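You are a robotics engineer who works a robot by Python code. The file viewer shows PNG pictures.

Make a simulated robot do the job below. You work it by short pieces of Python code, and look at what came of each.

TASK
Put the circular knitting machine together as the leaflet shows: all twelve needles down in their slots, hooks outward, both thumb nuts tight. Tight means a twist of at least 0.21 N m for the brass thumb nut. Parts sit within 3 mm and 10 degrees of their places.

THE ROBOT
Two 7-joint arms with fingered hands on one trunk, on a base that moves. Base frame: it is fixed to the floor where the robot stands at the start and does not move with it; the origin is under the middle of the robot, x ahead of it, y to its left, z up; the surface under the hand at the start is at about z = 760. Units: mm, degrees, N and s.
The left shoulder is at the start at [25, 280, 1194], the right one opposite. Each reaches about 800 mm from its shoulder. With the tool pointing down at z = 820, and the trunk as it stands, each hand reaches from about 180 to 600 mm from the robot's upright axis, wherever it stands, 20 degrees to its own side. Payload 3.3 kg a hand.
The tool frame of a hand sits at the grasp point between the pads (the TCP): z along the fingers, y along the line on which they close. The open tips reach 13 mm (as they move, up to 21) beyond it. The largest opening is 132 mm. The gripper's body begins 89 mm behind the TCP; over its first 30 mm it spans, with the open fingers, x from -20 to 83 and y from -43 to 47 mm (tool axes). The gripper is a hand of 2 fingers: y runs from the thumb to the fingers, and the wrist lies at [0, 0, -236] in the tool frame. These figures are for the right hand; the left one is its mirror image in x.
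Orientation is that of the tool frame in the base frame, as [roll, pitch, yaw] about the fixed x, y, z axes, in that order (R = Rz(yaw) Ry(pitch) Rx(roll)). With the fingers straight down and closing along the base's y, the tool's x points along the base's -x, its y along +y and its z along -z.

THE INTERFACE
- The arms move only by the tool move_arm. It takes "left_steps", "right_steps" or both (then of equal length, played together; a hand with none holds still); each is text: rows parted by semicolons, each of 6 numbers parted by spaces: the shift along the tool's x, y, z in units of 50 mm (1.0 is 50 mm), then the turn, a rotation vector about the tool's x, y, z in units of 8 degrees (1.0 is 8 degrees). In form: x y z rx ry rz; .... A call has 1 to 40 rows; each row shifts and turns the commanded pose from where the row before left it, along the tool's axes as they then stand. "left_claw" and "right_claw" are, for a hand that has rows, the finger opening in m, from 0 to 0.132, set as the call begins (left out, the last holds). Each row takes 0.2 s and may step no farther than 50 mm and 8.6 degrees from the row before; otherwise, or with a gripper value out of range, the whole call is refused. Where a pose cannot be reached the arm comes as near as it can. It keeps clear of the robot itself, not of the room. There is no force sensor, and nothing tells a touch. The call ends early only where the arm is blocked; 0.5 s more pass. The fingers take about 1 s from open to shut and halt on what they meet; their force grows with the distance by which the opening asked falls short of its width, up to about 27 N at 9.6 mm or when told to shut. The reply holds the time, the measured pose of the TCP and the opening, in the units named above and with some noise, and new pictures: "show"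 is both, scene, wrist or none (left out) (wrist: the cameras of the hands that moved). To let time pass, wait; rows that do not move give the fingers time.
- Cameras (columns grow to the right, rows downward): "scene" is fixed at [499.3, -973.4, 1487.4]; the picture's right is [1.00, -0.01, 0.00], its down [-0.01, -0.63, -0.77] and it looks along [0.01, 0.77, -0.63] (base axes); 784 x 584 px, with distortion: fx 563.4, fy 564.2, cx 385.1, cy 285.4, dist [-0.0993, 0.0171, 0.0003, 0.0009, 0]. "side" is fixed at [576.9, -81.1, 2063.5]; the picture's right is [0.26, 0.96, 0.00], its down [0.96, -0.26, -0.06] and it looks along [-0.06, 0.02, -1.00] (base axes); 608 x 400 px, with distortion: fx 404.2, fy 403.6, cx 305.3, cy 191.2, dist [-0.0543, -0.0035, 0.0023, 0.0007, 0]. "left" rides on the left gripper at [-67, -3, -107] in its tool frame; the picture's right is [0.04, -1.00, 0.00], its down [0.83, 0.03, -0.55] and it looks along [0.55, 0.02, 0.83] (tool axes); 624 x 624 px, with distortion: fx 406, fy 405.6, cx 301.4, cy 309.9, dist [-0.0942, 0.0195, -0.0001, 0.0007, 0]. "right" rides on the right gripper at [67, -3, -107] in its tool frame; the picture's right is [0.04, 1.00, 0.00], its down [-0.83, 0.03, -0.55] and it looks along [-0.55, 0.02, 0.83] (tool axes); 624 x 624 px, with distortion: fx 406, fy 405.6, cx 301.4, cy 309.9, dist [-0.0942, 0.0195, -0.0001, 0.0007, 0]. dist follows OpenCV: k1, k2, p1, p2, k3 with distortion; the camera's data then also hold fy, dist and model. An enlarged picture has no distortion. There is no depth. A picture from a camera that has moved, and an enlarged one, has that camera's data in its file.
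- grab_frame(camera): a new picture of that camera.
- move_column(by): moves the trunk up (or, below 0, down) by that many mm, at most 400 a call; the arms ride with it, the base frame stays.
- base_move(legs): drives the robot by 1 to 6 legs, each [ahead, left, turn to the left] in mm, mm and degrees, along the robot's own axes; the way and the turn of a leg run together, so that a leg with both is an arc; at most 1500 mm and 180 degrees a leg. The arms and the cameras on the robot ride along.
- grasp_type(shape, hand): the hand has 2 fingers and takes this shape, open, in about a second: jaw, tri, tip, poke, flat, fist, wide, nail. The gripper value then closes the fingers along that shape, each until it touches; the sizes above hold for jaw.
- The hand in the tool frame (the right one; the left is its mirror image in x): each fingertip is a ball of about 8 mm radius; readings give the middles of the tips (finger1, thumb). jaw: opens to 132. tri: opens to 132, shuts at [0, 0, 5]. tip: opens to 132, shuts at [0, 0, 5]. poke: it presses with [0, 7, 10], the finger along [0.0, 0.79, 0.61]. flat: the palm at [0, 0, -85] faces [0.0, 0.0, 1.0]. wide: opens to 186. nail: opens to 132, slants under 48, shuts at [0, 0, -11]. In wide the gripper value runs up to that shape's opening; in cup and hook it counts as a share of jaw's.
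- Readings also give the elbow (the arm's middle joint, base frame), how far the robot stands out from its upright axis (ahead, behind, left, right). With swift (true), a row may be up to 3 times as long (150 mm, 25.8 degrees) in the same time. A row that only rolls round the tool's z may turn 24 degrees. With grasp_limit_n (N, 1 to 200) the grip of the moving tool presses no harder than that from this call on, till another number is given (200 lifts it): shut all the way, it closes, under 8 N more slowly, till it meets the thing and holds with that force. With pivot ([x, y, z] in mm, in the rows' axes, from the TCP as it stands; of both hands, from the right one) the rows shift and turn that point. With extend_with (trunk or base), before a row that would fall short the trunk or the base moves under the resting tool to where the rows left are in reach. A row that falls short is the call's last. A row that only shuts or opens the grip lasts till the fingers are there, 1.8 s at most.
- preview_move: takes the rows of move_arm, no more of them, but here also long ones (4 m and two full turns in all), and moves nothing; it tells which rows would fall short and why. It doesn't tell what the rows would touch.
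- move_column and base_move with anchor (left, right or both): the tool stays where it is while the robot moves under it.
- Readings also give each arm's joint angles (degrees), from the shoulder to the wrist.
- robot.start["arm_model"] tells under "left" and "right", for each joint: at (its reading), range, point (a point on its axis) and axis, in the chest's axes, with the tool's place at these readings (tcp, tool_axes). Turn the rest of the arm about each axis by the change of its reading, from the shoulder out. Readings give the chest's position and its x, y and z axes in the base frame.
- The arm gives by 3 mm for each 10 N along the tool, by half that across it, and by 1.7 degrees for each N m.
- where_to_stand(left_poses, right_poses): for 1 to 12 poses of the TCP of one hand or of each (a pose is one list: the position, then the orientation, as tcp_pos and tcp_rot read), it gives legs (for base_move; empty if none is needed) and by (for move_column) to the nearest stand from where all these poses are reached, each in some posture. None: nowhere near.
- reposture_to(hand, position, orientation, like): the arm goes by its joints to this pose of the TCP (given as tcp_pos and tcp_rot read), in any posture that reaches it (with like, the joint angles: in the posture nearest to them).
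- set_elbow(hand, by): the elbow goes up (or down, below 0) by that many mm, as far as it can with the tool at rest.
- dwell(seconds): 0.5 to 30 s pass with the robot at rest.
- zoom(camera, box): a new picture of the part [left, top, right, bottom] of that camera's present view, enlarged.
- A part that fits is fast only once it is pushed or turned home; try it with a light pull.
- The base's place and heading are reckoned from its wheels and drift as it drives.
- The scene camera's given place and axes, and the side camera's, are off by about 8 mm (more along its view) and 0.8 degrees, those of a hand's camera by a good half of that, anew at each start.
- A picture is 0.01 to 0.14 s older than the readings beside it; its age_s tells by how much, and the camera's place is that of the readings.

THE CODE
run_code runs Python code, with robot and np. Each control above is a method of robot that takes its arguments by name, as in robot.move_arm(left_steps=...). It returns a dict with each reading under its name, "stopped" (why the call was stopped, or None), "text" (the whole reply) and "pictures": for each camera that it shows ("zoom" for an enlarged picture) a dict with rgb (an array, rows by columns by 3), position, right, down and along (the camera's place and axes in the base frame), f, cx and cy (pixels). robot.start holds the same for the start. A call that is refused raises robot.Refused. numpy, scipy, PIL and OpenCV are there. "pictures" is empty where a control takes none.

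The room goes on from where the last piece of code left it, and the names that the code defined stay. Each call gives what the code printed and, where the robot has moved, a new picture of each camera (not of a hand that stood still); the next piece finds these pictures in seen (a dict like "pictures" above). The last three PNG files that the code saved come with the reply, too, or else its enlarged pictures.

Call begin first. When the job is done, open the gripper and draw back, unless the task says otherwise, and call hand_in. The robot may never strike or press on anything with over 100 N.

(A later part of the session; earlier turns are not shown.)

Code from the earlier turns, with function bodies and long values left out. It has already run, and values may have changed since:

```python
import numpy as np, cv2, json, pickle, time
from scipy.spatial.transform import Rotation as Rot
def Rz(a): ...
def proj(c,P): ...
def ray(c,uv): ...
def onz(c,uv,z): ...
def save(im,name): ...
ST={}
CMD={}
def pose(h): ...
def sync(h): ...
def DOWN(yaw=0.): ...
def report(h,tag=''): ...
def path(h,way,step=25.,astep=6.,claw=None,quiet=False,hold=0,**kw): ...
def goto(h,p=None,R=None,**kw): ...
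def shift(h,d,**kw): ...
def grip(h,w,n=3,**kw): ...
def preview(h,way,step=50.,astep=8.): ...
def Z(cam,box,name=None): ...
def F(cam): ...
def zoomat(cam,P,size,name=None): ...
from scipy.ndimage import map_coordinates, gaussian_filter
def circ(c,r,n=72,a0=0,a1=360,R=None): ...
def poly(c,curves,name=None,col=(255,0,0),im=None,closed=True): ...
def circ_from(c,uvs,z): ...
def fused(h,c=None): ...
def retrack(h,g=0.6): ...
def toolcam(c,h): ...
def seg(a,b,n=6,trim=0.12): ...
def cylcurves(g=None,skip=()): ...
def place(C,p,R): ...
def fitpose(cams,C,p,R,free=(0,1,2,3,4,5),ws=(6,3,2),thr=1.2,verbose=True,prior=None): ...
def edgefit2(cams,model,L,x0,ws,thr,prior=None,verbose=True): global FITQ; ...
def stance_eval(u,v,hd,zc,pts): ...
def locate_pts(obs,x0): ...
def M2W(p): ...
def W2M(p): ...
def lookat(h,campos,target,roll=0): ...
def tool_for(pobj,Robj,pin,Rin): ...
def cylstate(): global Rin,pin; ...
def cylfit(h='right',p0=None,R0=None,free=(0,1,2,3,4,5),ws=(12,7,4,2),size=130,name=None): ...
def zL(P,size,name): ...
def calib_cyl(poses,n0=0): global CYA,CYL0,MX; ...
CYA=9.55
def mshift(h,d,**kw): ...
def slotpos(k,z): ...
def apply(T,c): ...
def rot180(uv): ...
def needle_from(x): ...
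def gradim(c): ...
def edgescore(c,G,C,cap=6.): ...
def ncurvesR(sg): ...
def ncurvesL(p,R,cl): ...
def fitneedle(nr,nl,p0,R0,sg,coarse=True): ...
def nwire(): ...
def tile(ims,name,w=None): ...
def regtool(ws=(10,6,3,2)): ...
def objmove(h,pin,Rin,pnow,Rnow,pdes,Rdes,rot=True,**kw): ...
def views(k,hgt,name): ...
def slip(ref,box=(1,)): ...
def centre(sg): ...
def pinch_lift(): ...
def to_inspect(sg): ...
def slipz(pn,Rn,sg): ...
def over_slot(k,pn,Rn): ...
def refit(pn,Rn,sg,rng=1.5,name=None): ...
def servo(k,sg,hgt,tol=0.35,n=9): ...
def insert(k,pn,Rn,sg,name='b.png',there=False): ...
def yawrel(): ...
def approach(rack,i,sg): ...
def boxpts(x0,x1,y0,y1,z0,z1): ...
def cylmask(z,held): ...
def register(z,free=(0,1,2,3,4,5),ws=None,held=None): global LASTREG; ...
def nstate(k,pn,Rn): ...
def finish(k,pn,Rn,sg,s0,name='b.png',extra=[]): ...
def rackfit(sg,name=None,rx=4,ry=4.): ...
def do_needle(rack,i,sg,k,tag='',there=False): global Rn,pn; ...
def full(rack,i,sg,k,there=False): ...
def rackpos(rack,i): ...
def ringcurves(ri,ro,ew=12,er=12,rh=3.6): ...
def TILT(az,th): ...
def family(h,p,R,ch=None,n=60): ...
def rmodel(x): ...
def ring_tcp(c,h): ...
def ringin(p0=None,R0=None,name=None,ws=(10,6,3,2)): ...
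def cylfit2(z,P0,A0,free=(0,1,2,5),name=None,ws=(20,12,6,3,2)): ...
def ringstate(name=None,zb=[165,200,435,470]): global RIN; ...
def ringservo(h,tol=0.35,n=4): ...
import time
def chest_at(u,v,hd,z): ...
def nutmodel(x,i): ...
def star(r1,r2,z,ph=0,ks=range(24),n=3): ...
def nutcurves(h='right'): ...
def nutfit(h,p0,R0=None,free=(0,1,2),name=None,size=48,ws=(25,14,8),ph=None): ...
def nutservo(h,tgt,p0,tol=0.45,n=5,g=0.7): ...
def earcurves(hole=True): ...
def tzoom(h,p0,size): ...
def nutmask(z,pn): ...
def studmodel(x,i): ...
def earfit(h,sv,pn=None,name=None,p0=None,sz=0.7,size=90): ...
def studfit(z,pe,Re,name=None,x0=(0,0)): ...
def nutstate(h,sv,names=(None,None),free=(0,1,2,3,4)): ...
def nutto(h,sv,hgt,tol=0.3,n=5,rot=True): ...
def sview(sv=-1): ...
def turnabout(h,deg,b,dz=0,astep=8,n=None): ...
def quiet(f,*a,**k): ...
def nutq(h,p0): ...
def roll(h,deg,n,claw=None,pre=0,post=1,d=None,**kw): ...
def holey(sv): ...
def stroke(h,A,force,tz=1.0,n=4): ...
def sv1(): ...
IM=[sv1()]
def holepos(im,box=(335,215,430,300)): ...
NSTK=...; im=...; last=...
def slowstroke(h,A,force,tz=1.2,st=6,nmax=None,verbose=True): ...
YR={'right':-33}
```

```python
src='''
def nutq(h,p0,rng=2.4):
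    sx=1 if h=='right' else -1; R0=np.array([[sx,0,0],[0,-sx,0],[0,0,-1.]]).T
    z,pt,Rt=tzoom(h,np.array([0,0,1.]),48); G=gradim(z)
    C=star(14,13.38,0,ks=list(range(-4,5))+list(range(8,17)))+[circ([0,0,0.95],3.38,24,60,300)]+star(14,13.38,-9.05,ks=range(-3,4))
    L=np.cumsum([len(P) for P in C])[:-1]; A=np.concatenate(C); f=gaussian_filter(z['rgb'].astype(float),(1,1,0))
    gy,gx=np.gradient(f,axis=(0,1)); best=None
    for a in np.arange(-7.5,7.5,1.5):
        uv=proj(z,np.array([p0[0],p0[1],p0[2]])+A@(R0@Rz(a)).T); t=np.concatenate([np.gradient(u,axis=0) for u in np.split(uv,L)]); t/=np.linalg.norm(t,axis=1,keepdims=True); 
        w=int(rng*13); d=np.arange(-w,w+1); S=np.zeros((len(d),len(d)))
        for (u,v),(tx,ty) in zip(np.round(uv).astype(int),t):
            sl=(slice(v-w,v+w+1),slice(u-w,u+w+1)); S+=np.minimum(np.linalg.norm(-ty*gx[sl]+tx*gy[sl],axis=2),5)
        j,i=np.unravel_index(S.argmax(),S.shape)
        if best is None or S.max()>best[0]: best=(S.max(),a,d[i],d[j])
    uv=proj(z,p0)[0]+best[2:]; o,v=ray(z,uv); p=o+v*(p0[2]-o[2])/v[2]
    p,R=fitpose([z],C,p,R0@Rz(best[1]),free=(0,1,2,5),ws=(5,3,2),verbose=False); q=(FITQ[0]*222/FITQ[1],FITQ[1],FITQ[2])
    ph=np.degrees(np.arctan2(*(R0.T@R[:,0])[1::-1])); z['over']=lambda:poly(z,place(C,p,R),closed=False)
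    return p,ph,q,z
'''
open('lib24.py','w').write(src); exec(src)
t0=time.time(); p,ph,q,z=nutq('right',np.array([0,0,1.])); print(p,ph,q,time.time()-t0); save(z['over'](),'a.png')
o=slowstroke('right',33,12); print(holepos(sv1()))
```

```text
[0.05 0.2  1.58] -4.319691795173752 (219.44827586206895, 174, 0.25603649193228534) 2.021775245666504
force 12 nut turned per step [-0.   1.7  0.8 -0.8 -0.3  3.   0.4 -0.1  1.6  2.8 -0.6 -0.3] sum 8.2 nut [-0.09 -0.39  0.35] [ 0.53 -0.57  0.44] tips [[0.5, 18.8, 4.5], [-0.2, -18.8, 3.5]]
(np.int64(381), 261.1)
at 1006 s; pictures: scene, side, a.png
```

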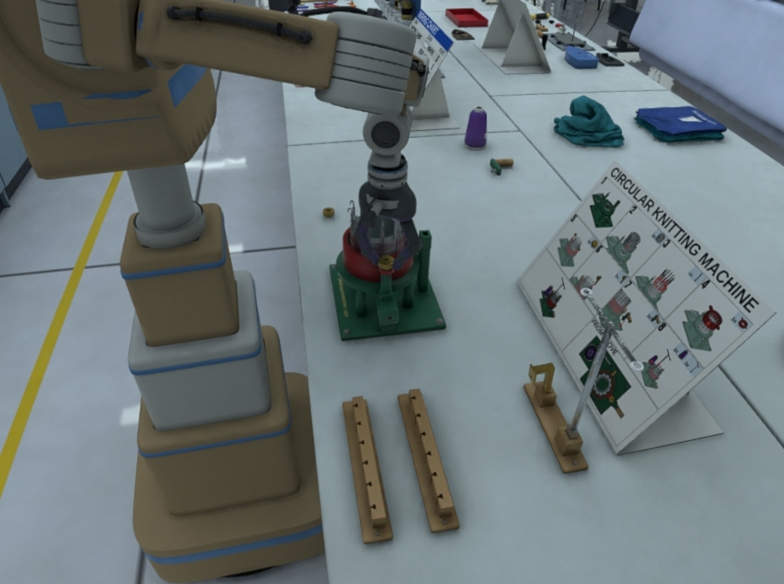

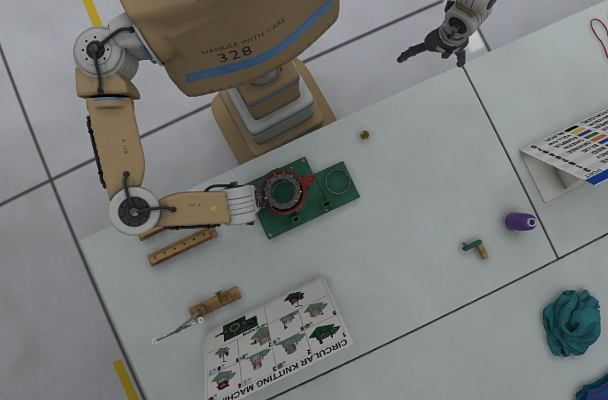

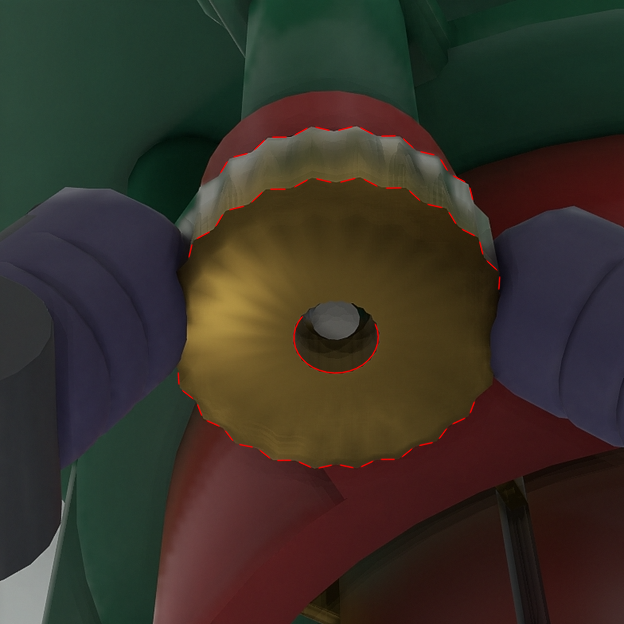

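```python
def yawerr(h):
    return Rot.from_matrix(pose(h)[1]@CMD[h][1].T).as_rotvec(degrees=True)[2]
def slowstroke(h,A,force,tz=1.0,st=6,nmax=None):
    roll(h,A-YR[h],3,claw=36,pre=2); YR[h]=A; y0=[yawerr(h)]
    p,ph,q,z=nutq(h,np.array([0,0,tz]))
    for i in range(4):
        e=p-[0,0,tz]
        if q[0]<150 or np.abs(e).max()>5: save(z['rgb'],'bad.png'); raise RuntimeError('nut fit %s %s'%(p,q))
        if np.abs(e).max()<0.6: break
        shift(h,CMD[h][1]@e*0.7,hold=1,quiet=True); p,ph,q,z=nutq(h,p-0.7*e); y0.append(yawerr(h))
    ph0=ph; grip(h,0,n=5,grasp_limit_n=force,quiet=True); p,ph,q,z=nutq(h,p); out=[round((ph0-ph+7.5)%15-7.5,1)]; P=[p]; Y=[]; y0.append(yawerr(h))
    for i in range(nmax or int(2*A/st)):
        roll(h,-st,1); YR[h]-=st; p,ph2,q,z=nutq(h,p); slip=(ph2-ph+4)%15-4; ph=ph2; out.append(round(st-slip,1)); P.append(p); Y.append(yawerr(h))
    print('force',force,'nut turned per step',np.array(out),'sum',round(sum(out),1),'nut',P[0],P[-1],'\n   yaw lag free',np.array(y0),'loaded',np.array(Y),'tips',ST[h+'_fingertips'])
    return out,z
o,z=slowstroke('right',33,19); print(holepos(sv1()))
o,z=slowstroke('right',33,200); im=sv1(); print(holepos(im)); save(z['over'](),'a.png'); save(im,'b.png')
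```

```text
force 19 nut turned per step [-0.7  0.6  1.3  1.6  4.4  5.4  4.5  5.5  5.5  3.5  0.4 -0.2] sum 31.8 nut [-0.02 -0.36  0.64] [-2.25 -0.47  0.04] 
   yaw lag free [ 0.25 -0.05] loaded [0.05 0.35 0.25 0.65 0.45 0.25 0.75 0.65 0.25 0.15 0.25] tips [[0.1, 18.5, 4.3], [0.7, -17.8, 3.7]]
(np.int64(381), 261.2)
Traceback (most recent call last):
  File "code149", line 17, in <module>
    o,z=slowstroke('right',33,200); im=sv1(); print(holepos(im)); save(z['over'](),'a.png'); save(im,'b.png')
        ~~~~~~~~~~^^^^^^^^^^^^^^^^
  File "code149", line 13, in slowstroke
    roll(h,-st,1); YR[h]-=st; p,ph2,q,z=nutq(h,p); slip=(ph2-ph+4)%15-4; ph=ph2; out.append(round(st-slip,1)); P.append(p); Y.append(yawerr(h))
                                        ~~~~^^^^^
ValueError: operands could not be broadcast together with shapes (63,63) (62,63) (63,63)
at 1030 s; pictures: scene, right, side, 2035_zoom.png, 2037_zoom.png, 2039_zoom.png
```

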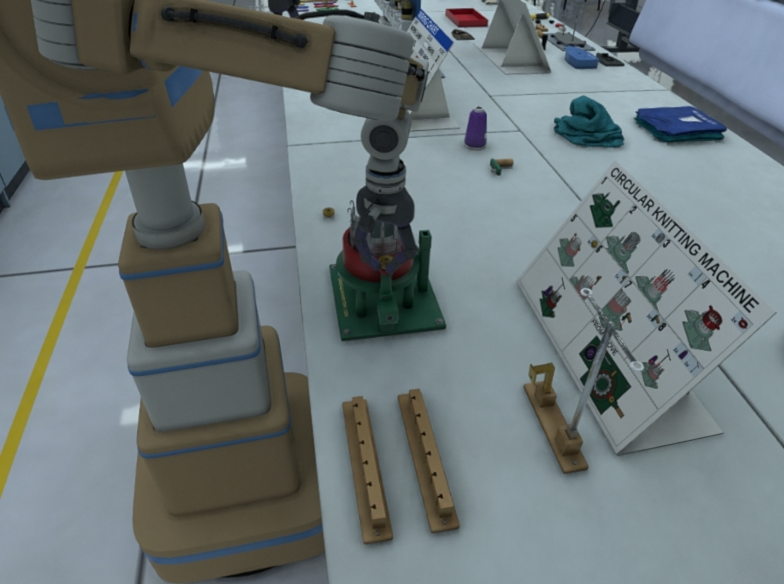

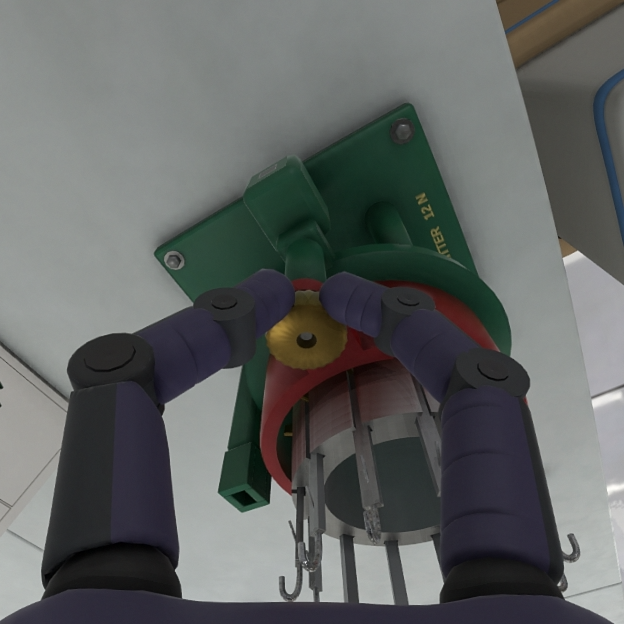

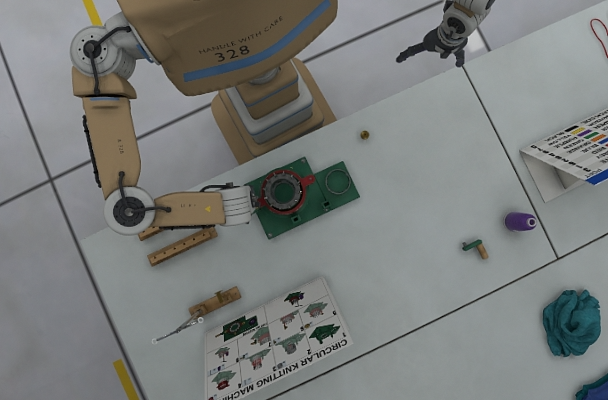

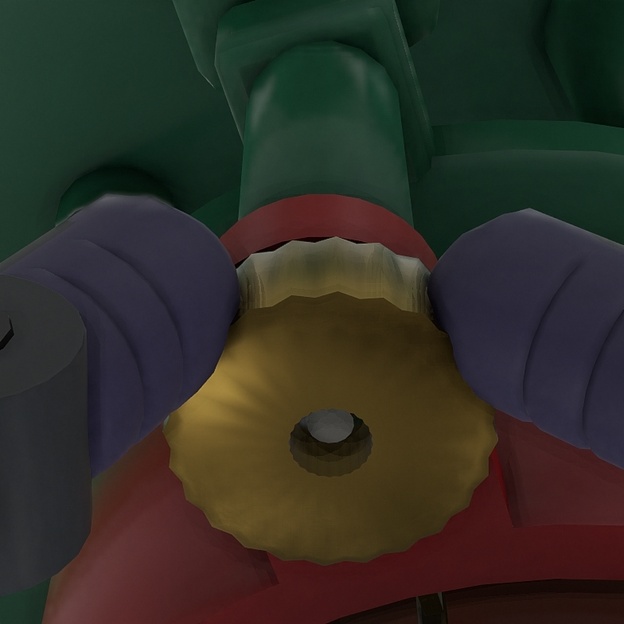

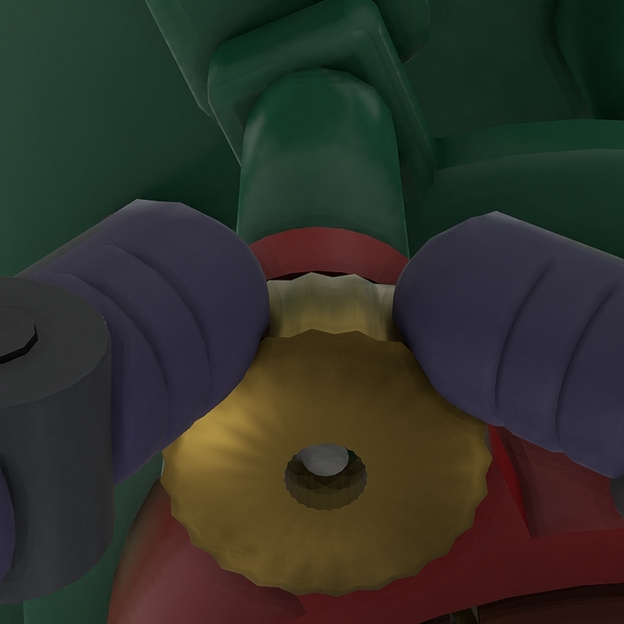

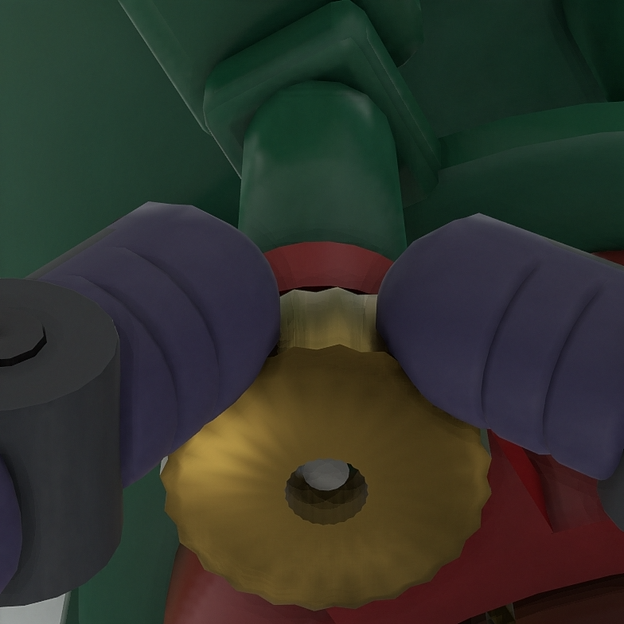

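```python
report('right'); print(ST['right_fingertips'],YR)
grip('right',36,n=5)
p,ph,q,z=nutq('right',np.array([0,0,1.])); print(p,ph,q); im=sv1(); print(holepos(im)); tile([z['over'](),im],'a.png')
```

```text
right t 1029.6 pos [ 506.5 -227.2  915.4] rpy [ 179.7   -1.1 -113.1] err [ -7.43 -12.42  -1.38] [-0.89  0.71  0.35] open 18.3 q [  82   26 -108   96  -70   -9   15] 
[[0.5, 11.8, 2.1], [0.1, -11.7, 1.9]] {'right': -33}
 right t 1031.6 pos [ 513.3 -215.7  917.7] rpy [ 179.9    0.1 -113.4] err [-0.63 -0.92  0.92] [0.13 0.05 0.05] open 36.5 q [  82   26 -107   95  -70  -10   16] 
[-0.16 -0.09  1.62] -0.970049561126535 (222.0, 174, 0.24574800427428778)
(np.int64(381), 260.9)
at 1032 s; pictures: scene, right, side, a.png
```

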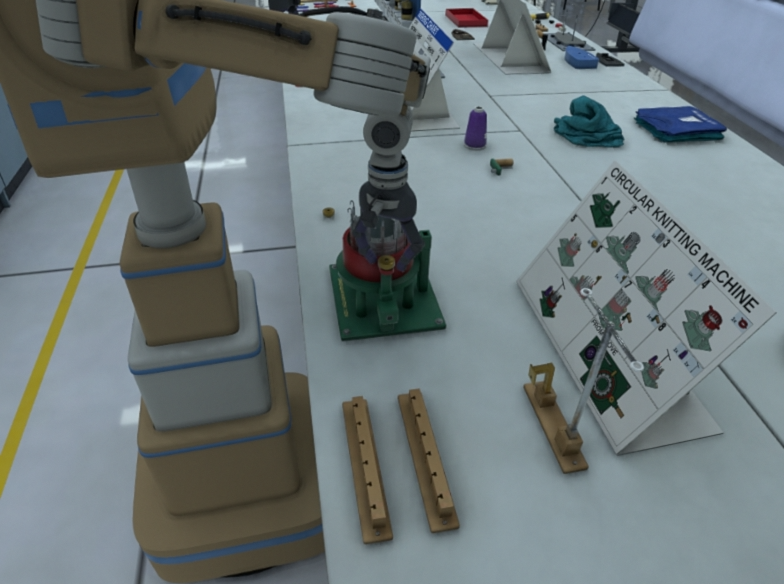

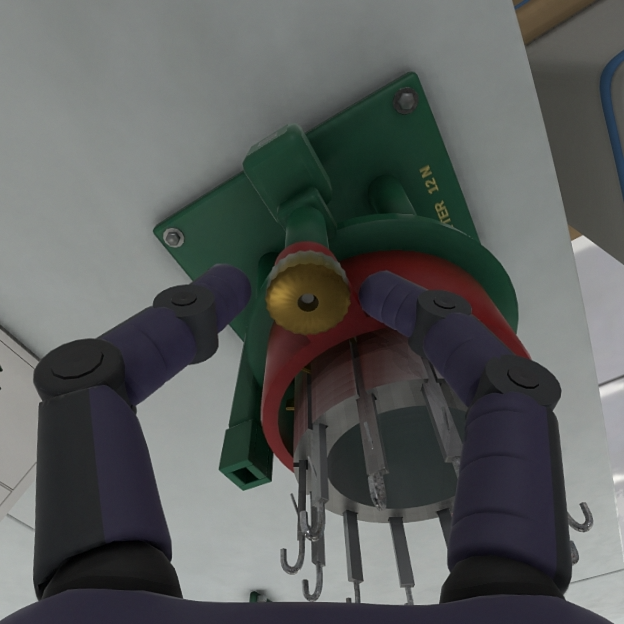

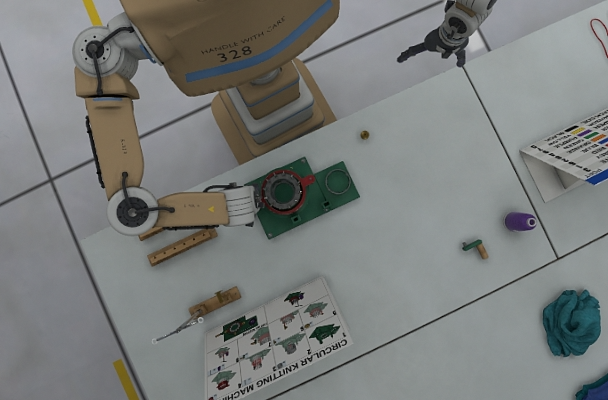

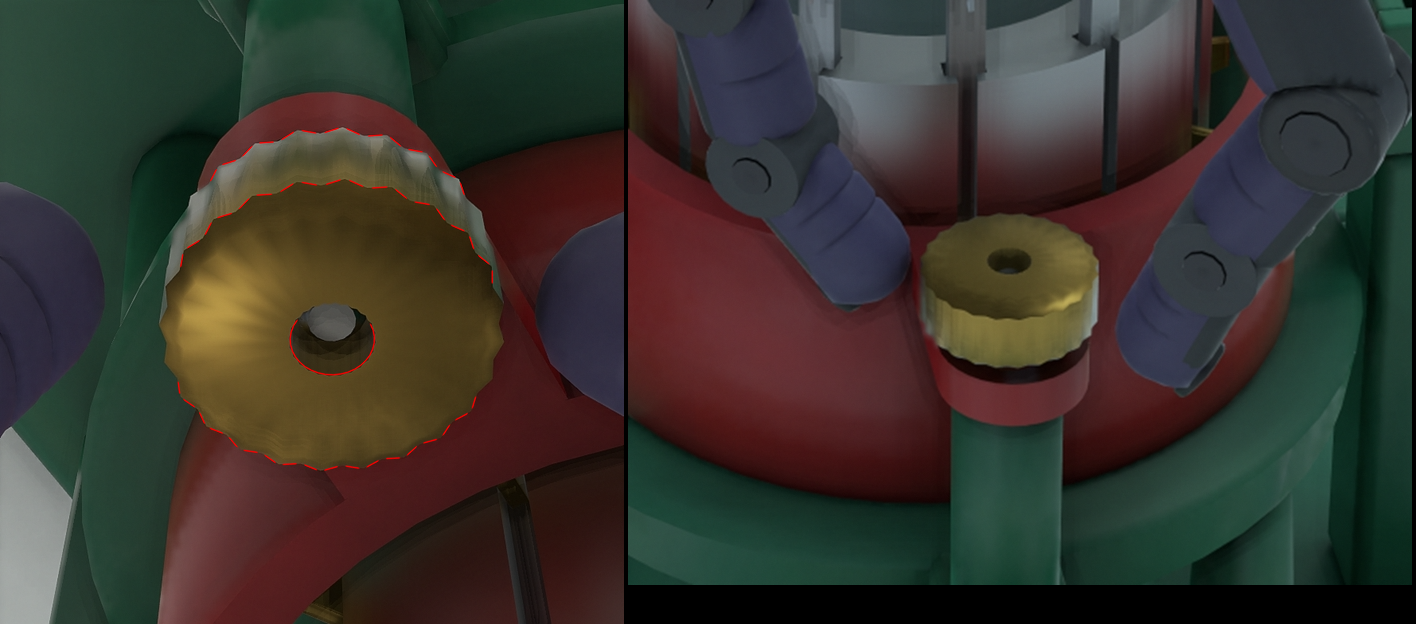

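```python
def tighten(h,force,A=20,tz=0.8,st=4,n=8):
    roll(h,A-YR[h],3,claw=36,pre=2); YR[h]=A; y0=[]
    roll(h,-2,1); YR[h]-=2; y0.append(yawerr(h))
    p,ph,q,z=nutq(h,np.array([0,0,tz]))
    for i in range(5):
        e=p-[0,0,tz]
        if q[0]<150 or np.abs(e).max()>5: save(z['rgb'],'bad.png'); raise RuntimeError('nut fit %s %s'%(p,q))
        if np.abs(e).max()<0.5: break
        shift(h,CMD[h][1]@e*0.7,hold=1,quiet=True); p,ph,q,z=nutq(h,p-0.7*e); y0.append(yawerr(h))
    ph0=ph; yaw0=yawerr(h); grip(h,0,n=5,grasp_limit_n=force,quiet=True); p,ph,q,z=nutq(h,p); out=[round((ph0-ph+7.5)%15-7.5,1)]; X=[p[0]]; Y=[]; y0.append(yawerr(h)); yl=y0[-1]
    for i in range(n):
        roll(h,-st,1); YR[h]-=st; p,ph2,q,z=nutq(h,p); slip=(ph2-ph+5)%15-5; ph=ph2; Y.append(yawerr(h)); out.append(round(st-slip-(Y[-1]-yl),1)); yl=Y[-1]; X.append(p[0])
        if abs(p[0])>1.6: break
    grip(h,36,n=4,quiet=True); y0.append(yawerr(h))
    print('force',force,'nut turned',np.array(out),'sum',round(sum(out),1),'x',np.array(X).round(1),'\n   yaw lag free',np.array(y0),'loaded',np.array(Y))
    return sum(out)
for k in range(3): tighten('right',20)
im=sv1(); print(holepos(im)); save(im,'a.png')
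```

```text
force 20 nut turned [ 0.   0.5  0.1  0.5 -0.5] sum 0.6 x [0.4 0.3 0.6 0.8 3.3] 
   yaw lag free [-0.05 -0.05  0.15  0.15 -0.15] loaded [0.35 0.45 0.45 0.25]
force 20 nut turned [-0.1  0.4  1.  -1. ] sum 0.3 x [-0.2 -0.2 -0.  -2.4] 
   yaw lag free [0.25 0.25 0.25 0.05] loaded [ 0.25  0.55 -0.05]
force 20 nut turned [-0.5  0.8 -0.1 -2.4] sum -2.2 x [-0.1 -0.4 -0.  -1.8] 
   yaw lag free [0.05 0.05 0.05] loaded [0.15 0.75 0.05]
(np.int64(381), 261.0)
at 1058 s; pictures: scene, right, side, a.png
```

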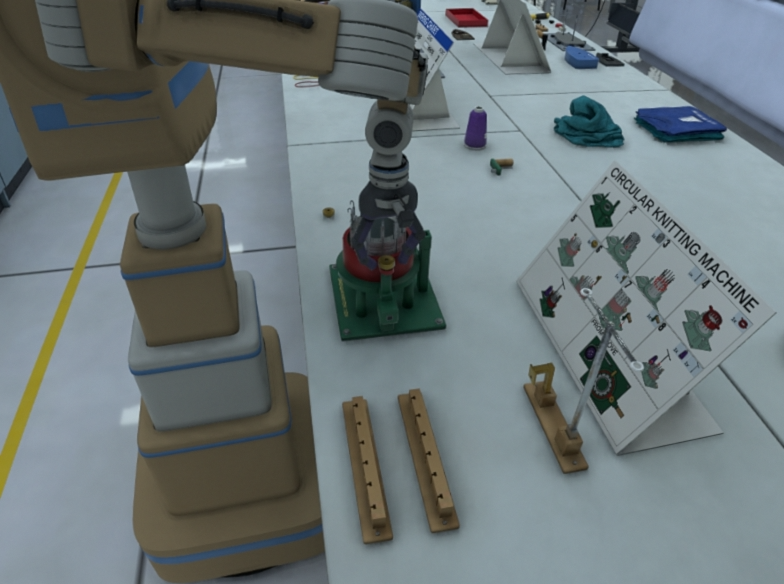

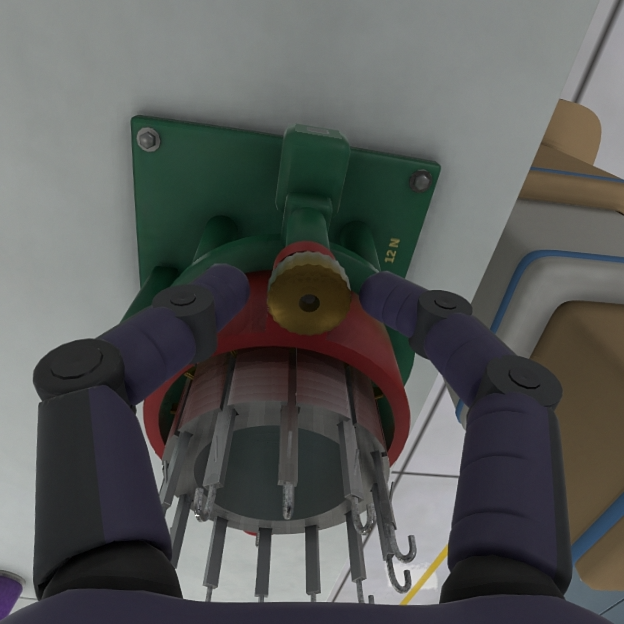

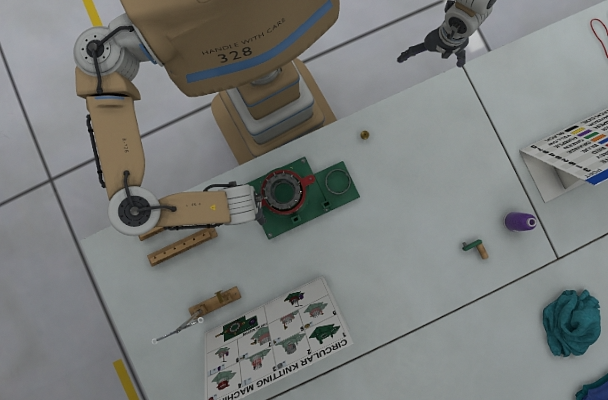

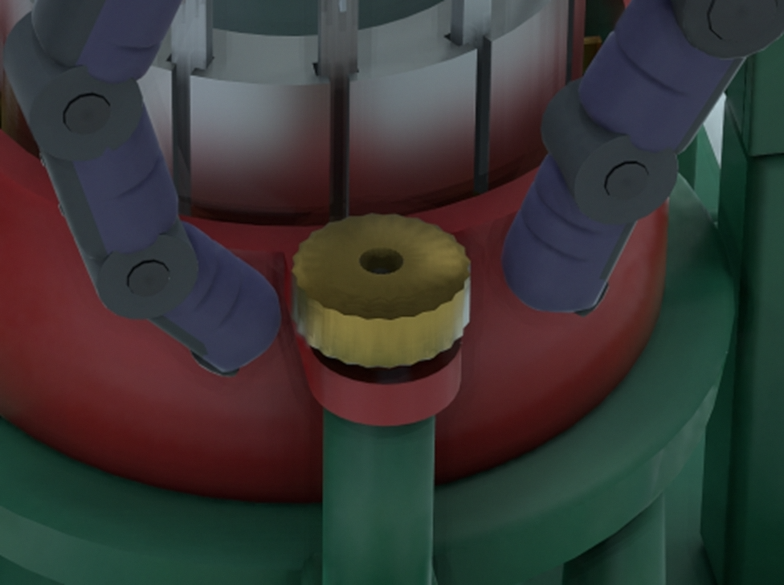

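```python
for k in range(4): tighten('right',200,A=10,st=3,n=5)
im=sv1(); print(holepos(im)); save(im,'a.png')
```

```text
force 200 nut turned [0.1 0.1 0.2] sum 0.4 x [ 0.  -0.8 -1.6] 
   yaw lag free [0.05 0.15 0.15] loaded [0.25 0.25]
force 200 nut turned [ 0.1  0.6 -0.4] sum 0.3 x [-0.8 -1.2 -2.5] 
   yaw lag free [0.35 0.35 0.45 0.15] loaded [0.15 0.25]
force 200 nut turned [0.2 0.4 0.1] sum 0.7 x [-0.5 -0.9 -1.6] 
   yaw lag free [-0.05 -0.05 -0.05  0.15  0.25] loaded [0.25 0.25]
force 200 nut turned [ 0.1  0.4 -0.1] sum 0.4 x [ 0.3 -0.   1.8] 
   yaw lag free [0.35 0.25 0.15 0.15] loaded [0.35 0.25]
(np.int64(381), 261.0)
at 1091 s; pictures: scene, right, side, a.png
```

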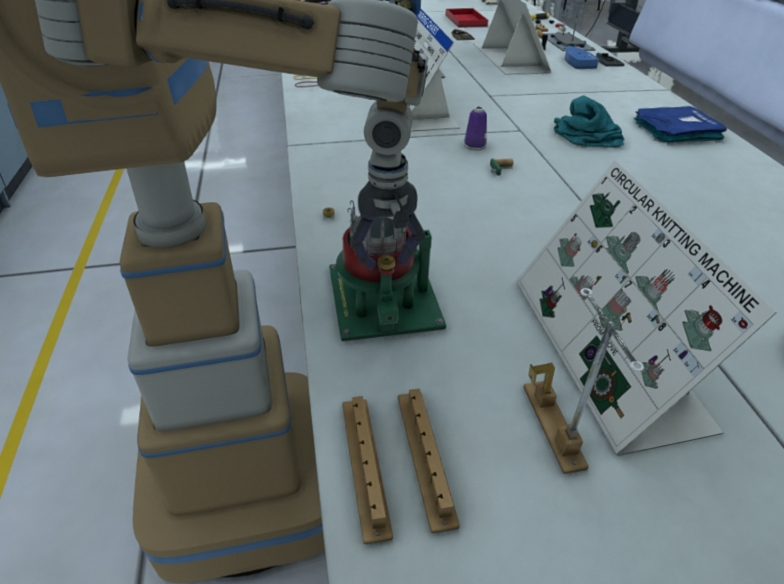

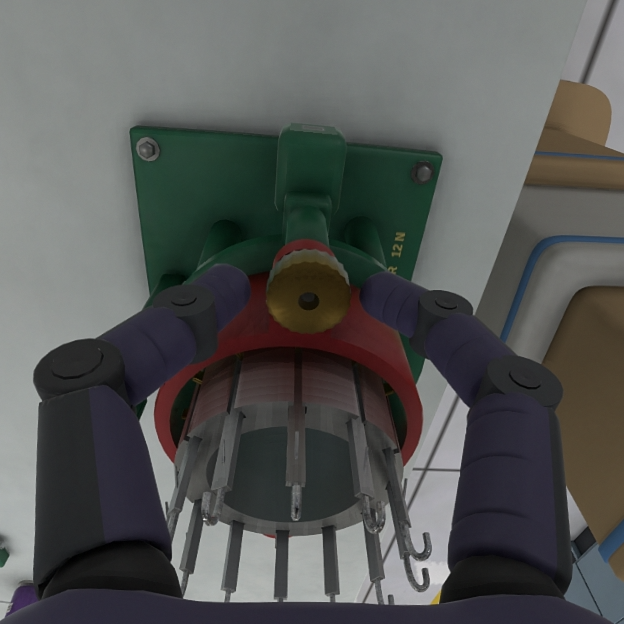

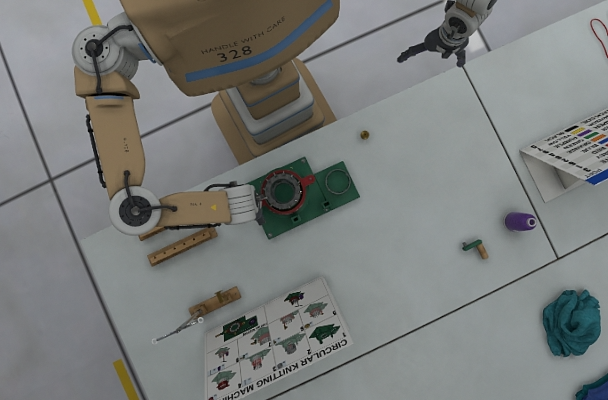

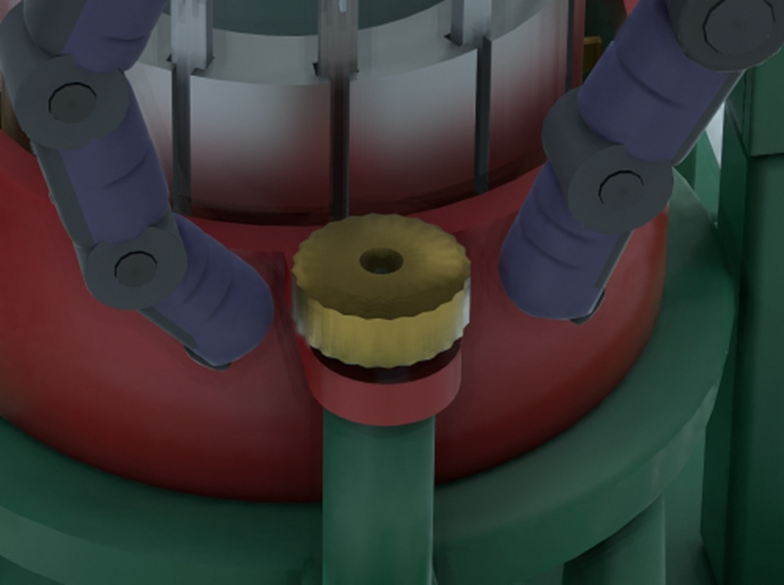

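```python
def tighten2(h,force,A=24,tz=0.8,st=3,n=14,lim=3.5,g=0.7):
    roll(h,A-YR[h],3,claw=36,pre=2); YR[h]=A; y0=[]
    for i in range(2): roll(h,-2,1); YR[h]-=2; y0.append(yawerr(h))
    p,ph,q,z=nutq(h,np.array([0,0,tz]))
    for i in range(5):
        e=p-[0,0,tz]
        if q[0]<150 or np.abs(e).max()>5: save(z['rgb'],'bad.png'); raise RuntimeError('nut fit %s %s'%(p,q))
        if np.abs(e).max()<0.5: break
        shift(h,CMD[h][1]@e*0.7,hold=1,quiet=True); p,ph,q,z=nutq(h,p-0.7*e); y0.append(yawerr(h))
    pc0=CMD[h][0].copy(); ph0=ph; grip(h,0,n=5,grasp_limit_n=force,quiet=True); p,ph,q,z=nutq(h,p); out=[round((ph0-ph+7.5)%15-7.5,1)]; X=[p[0]]; Y=[]; y0.append(yawerr(h)); yl=y0[-1]
    for i in range(n):
        back=CMD[h][1].T@(pc0-CMD[h][0]); dx=np.clip(g*p[0]+0.5*back[0],-2.5,2.5)
        roll(h,-st,1,d=[dx,back[1],0]); YR[h]-=st; p,ph2,q,z=nutq(h,np.array([np.clip(p[0],-2,2)*0.6,0,tz]),rng=4); slip=(ph2-ph+5)%15-5; ph=ph2; Y.append(yawerr(h)); out.append(round(st-slip-(Y[-1]-yl),1)); yl=Y[-1]; X.append(p[0])
        if abs(p[0])>lim or q[0]<130: break
    grip(h,36,n=4,quiet=True); goto(h,pc0,hold=1,quiet=True); y0.append(yawerr(h))
    print('force',force,'nut turned',np.array(out),'sum',round(sum(out),1),'\n   x',np.array(X).round(1),'\n   yaw lag free',np.array(y0),'loaded',np.array(Y))
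    return sum(out),y0,Y
R_=[tighten2('right',200) for k in range(2)]
im=sv1(); print(holepos(im)); save(im,'a.png')
```

```text
force 200 nut turned [-0.1  0.1  0.6  0.1  0.5  2.   2.3  2.6  2.8  2.7 -0.7  0.1  0.3 -0.7  0.1] sum 12.7 
   x [ 0.4  0.3  0.3  0.3  0.4  0.5  0.6  0.6  0.5  0.4 -2.4 -2.2 -2.3 -0.2  0. ] 
   yaw lag free [ 0.15 -0.05 -0.05 -0.05 -0.05 -0.05] loaded [0.25 0.45 0.55 0.85 0.75 0.55 0.65 0.75 0.65 0.25 0.35 0.55 0.15 0.15]
force 200 nut turned [ 0.   0.5 -0.4  0.3  0.3  0.  -0.4  0.9 -0.1 -1.1  0.3  0.3  0.7 -0.4] sum 0.9 
   x [-0.2 -0.1  0.   0.1  0.   0.2 -0.7 -0.3 -0.6 -3.4 -3.  -3.1 -3.2 -3.7] 
   yaw lag free [ 0.05 -0.05  0.05  0.05  0.05  0.05] loaded [0.05 0.05 0.25 0.35 0.45 0.75 0.65 0.65 0.25 0.25 0.15 0.45 0.45]
(np.int64(381), 260.9)
at 1130 s; pictures: scene, right, side, a.png
```

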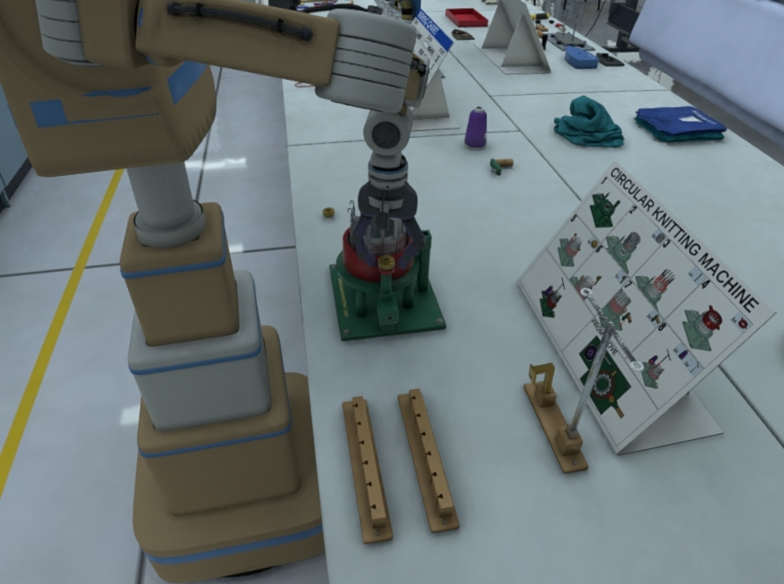

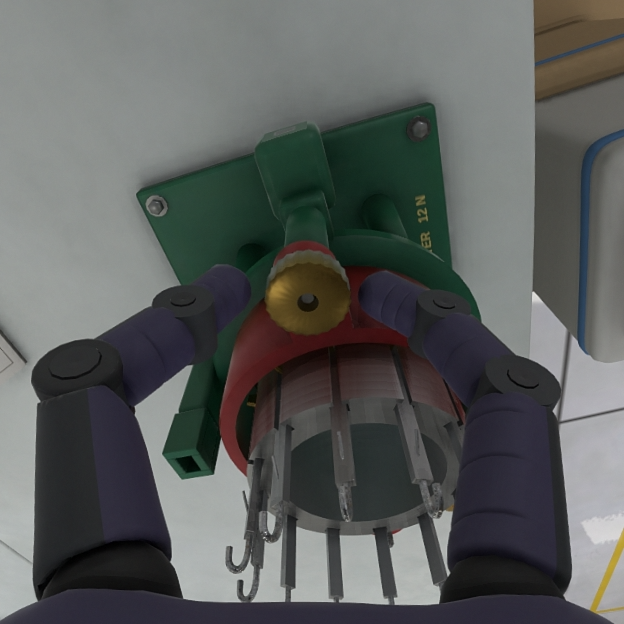

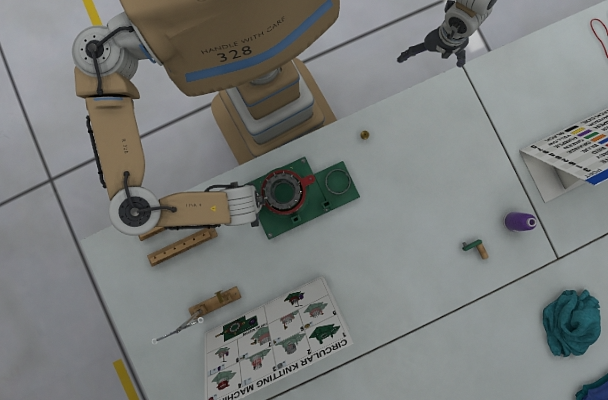

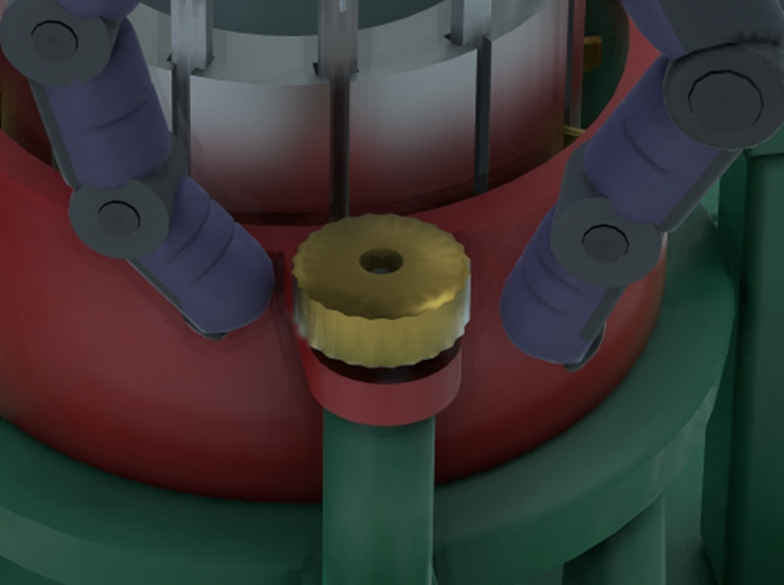

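```python
goto('right',None,DOWN(CYA+90),quiet=True); shift('right',[0,0,110],step=15,quiet=True)
goto('right',M2W([-40,-330,1070]),DOWN(CYA+90),step=30,hold=1)
sync('left'); report('left')
c=F('left'); N2=onz(c,(215,242),774.); print(N2,W2M(N2))
Rn2=DOWN(CYA+90)
way=[(N2*[1,1,0]+[0,0,1000],Rn2),(N2*[1,1,0]+[0,0,850],Rn2,20)]
print(preview('left',way+[(N2,Rn2),(N2*[1,1,0]+[0,0,1000],Rn2),(M2W([0,88,1000]),DOWN(CYA+90+33)),(M2W([0,88,915]),DOWN(CYA+90+33)),(M2W([0,88,915]),DOWN(CYA+90-33))]))
```

```text
right t 1136.4 pos [ 512.6 -461.6 1071.2] rpy [179.9   0.  -80.6] err [-2.12 -0.87  1.2 ] [-0.02  0.1  -0.15] open 37.6 q [ 123   70 -124  114  -83    9  -45] 
 left t 1136.4 pos [ 298.8  317.4 1100. ] rpy [-179.8   -0.3  -19.3] err [0. 0. 0.] [0. 0. 0.] open 131.8 q [ 123   63 -114  135  -84   14   38] 
[381.46 174.93 774.  ] [-65.95 318.95 774.  ]
left hand would fall short: row 28, 30 (row 28: the arm would meet the robot's body; short by 22.0 mm and 3.0 degrees; the last pose is in reach with the trunk moved by -500.0 mm; with extend_with the robot looks for a place from which the rows are in reach)
left fingertips at the last pose, as now bent (base frame): [[417.0, -11.0, 910.0], [554.0, -71.0, 910.0]]
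at 1136 s; pictures: scene, right, side
```

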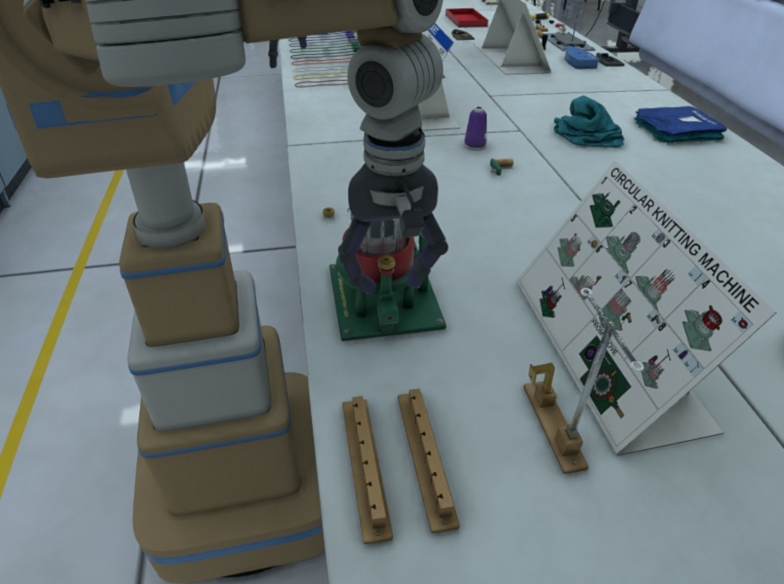

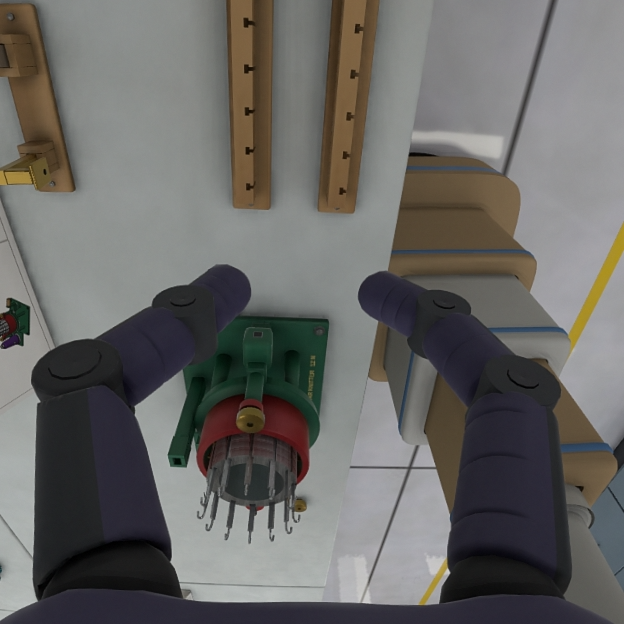

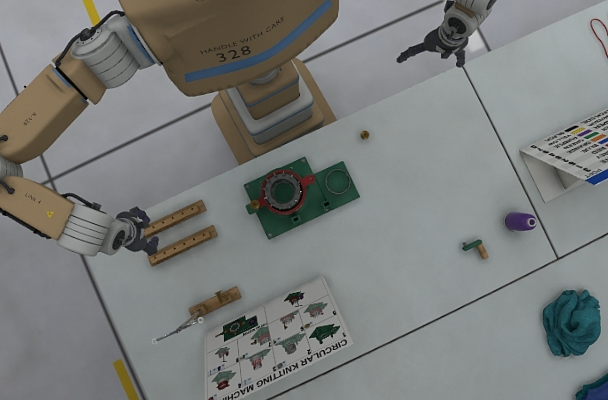

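```python
path('left',way,step=30,astep=8,claw=45,hold=1)
pt,Rt=pose('left'); c=F('left')
z=zoomat('left',N2,70); save(z['rgb'],'a.png')
```

```text
left t 1140.8 pos [380.7 175.7 849.4] rpy [-179.8    0.3  -80.4] err [-0.76  0.77 -0.6 ] [ 0.33 -0.15  0.05] open 44.6 q [  81   20 -126   96  -52  -13  -19]
at 1141 s; pictures: scene, left, side, a.png
```

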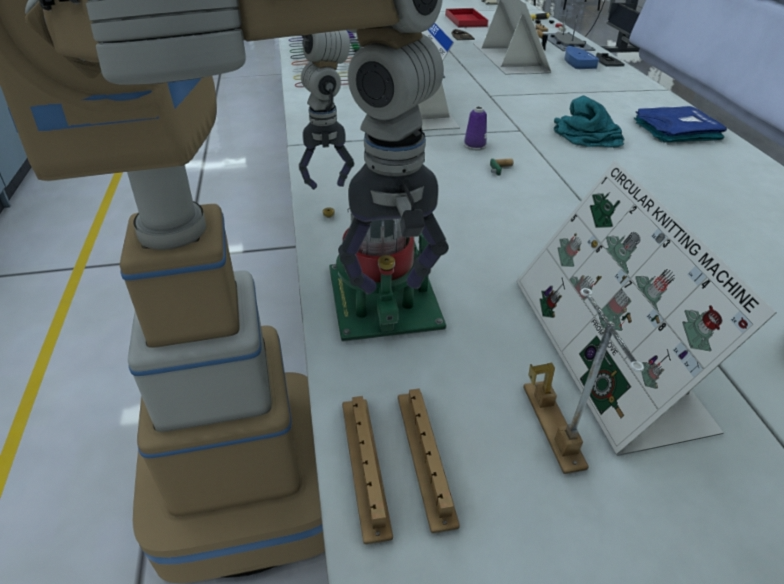

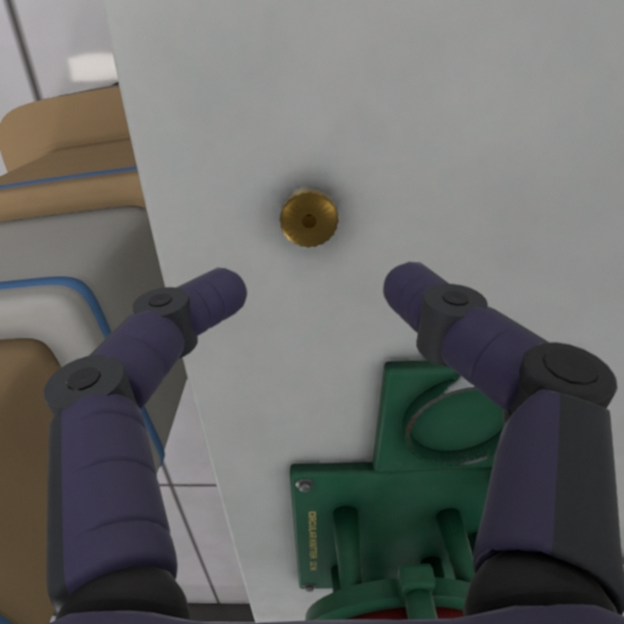

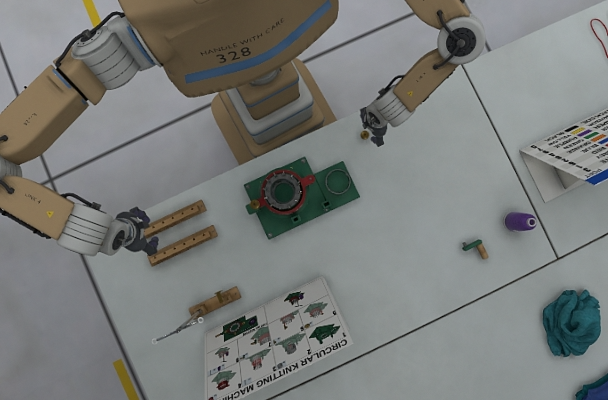

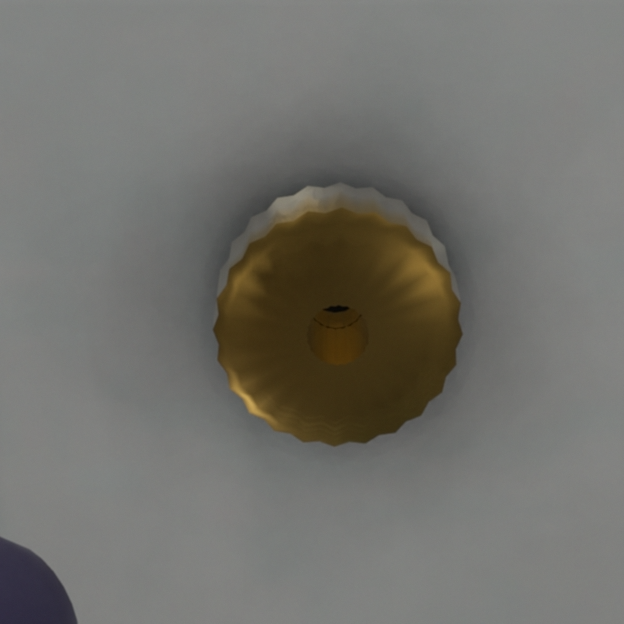

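```python
N2=onz(z,(338,330),773.8); print(N2)
goto('left',N2*[1,1,0]+[0,0,795],Rn2,step=12,hold=1)
pt,Rt=pose('left'); pl_,Rl_,z=nutfit('left',Rt.T@(N2-pt),name='a.png')
shift('left',CMD['left'][1]@(pl_-[0,0,9]),step=6,hold=1,claw=40)
pl_,Rl_,z=nutfit('left',np.array([0,0,9.]))
ims=[]
for h in ('left','right'):
    z=toolcam(Z(h,[205,235,425,345]),h); W=[]
    for f in ST[h+'_fingertips']:
        f=np.array(f)*[0,1,0]+[0,0,4.8]; v=f-z['position']; v/=np.linalg.norm(v); a=np.cross(v,[0,1,0]); a/=np.linalg.norm(a); W.append(circ(f,8,36,R=np.array([a,np.cross(v,a),v]).T))
    ims.append(poly(z,W)); print(ST[h+'_fingertips'])
tile(ims,'b.png')
```

```text
[384.42 173.61 773.8 ]
 left t 1142.2 pos [384.8 174.9 794.5] rpy [180.    0.3 -80.4] err [ 0.38  1.29 -0.5 ] [0.3  0.05 0.05] open 44.6 q [  72   17 -125   83  -48  -13  -27] 
  nut in tool [ 0.99  3.3  20.48] axis tilt x,y [0. 0.] phase -3.2 q [218.   222.     0.25]
 left t 1143.3 pos [383.1 173.2 784.1] rpy [-179.9    0.3  -80.4] err [1.78 1.11 0.58] [ 0.31 -0.05  0.05] open 39.6 q [  70   16 -126   81  -46  -14  -28] 
  nut in tool [0.12 0.18 9.84] axis tilt x,y [0. 0.] phase -3.1 q [218.   222.     0.25]
[[-0.1, 27.6, 4.9], [-0.7, -28.0, 4.7]]
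[[0.5, 25.6, 4.5], [0.2, -27.8, 4.0]]
at 1143 s; pictures: scene, left, side, a.png, b.png
```

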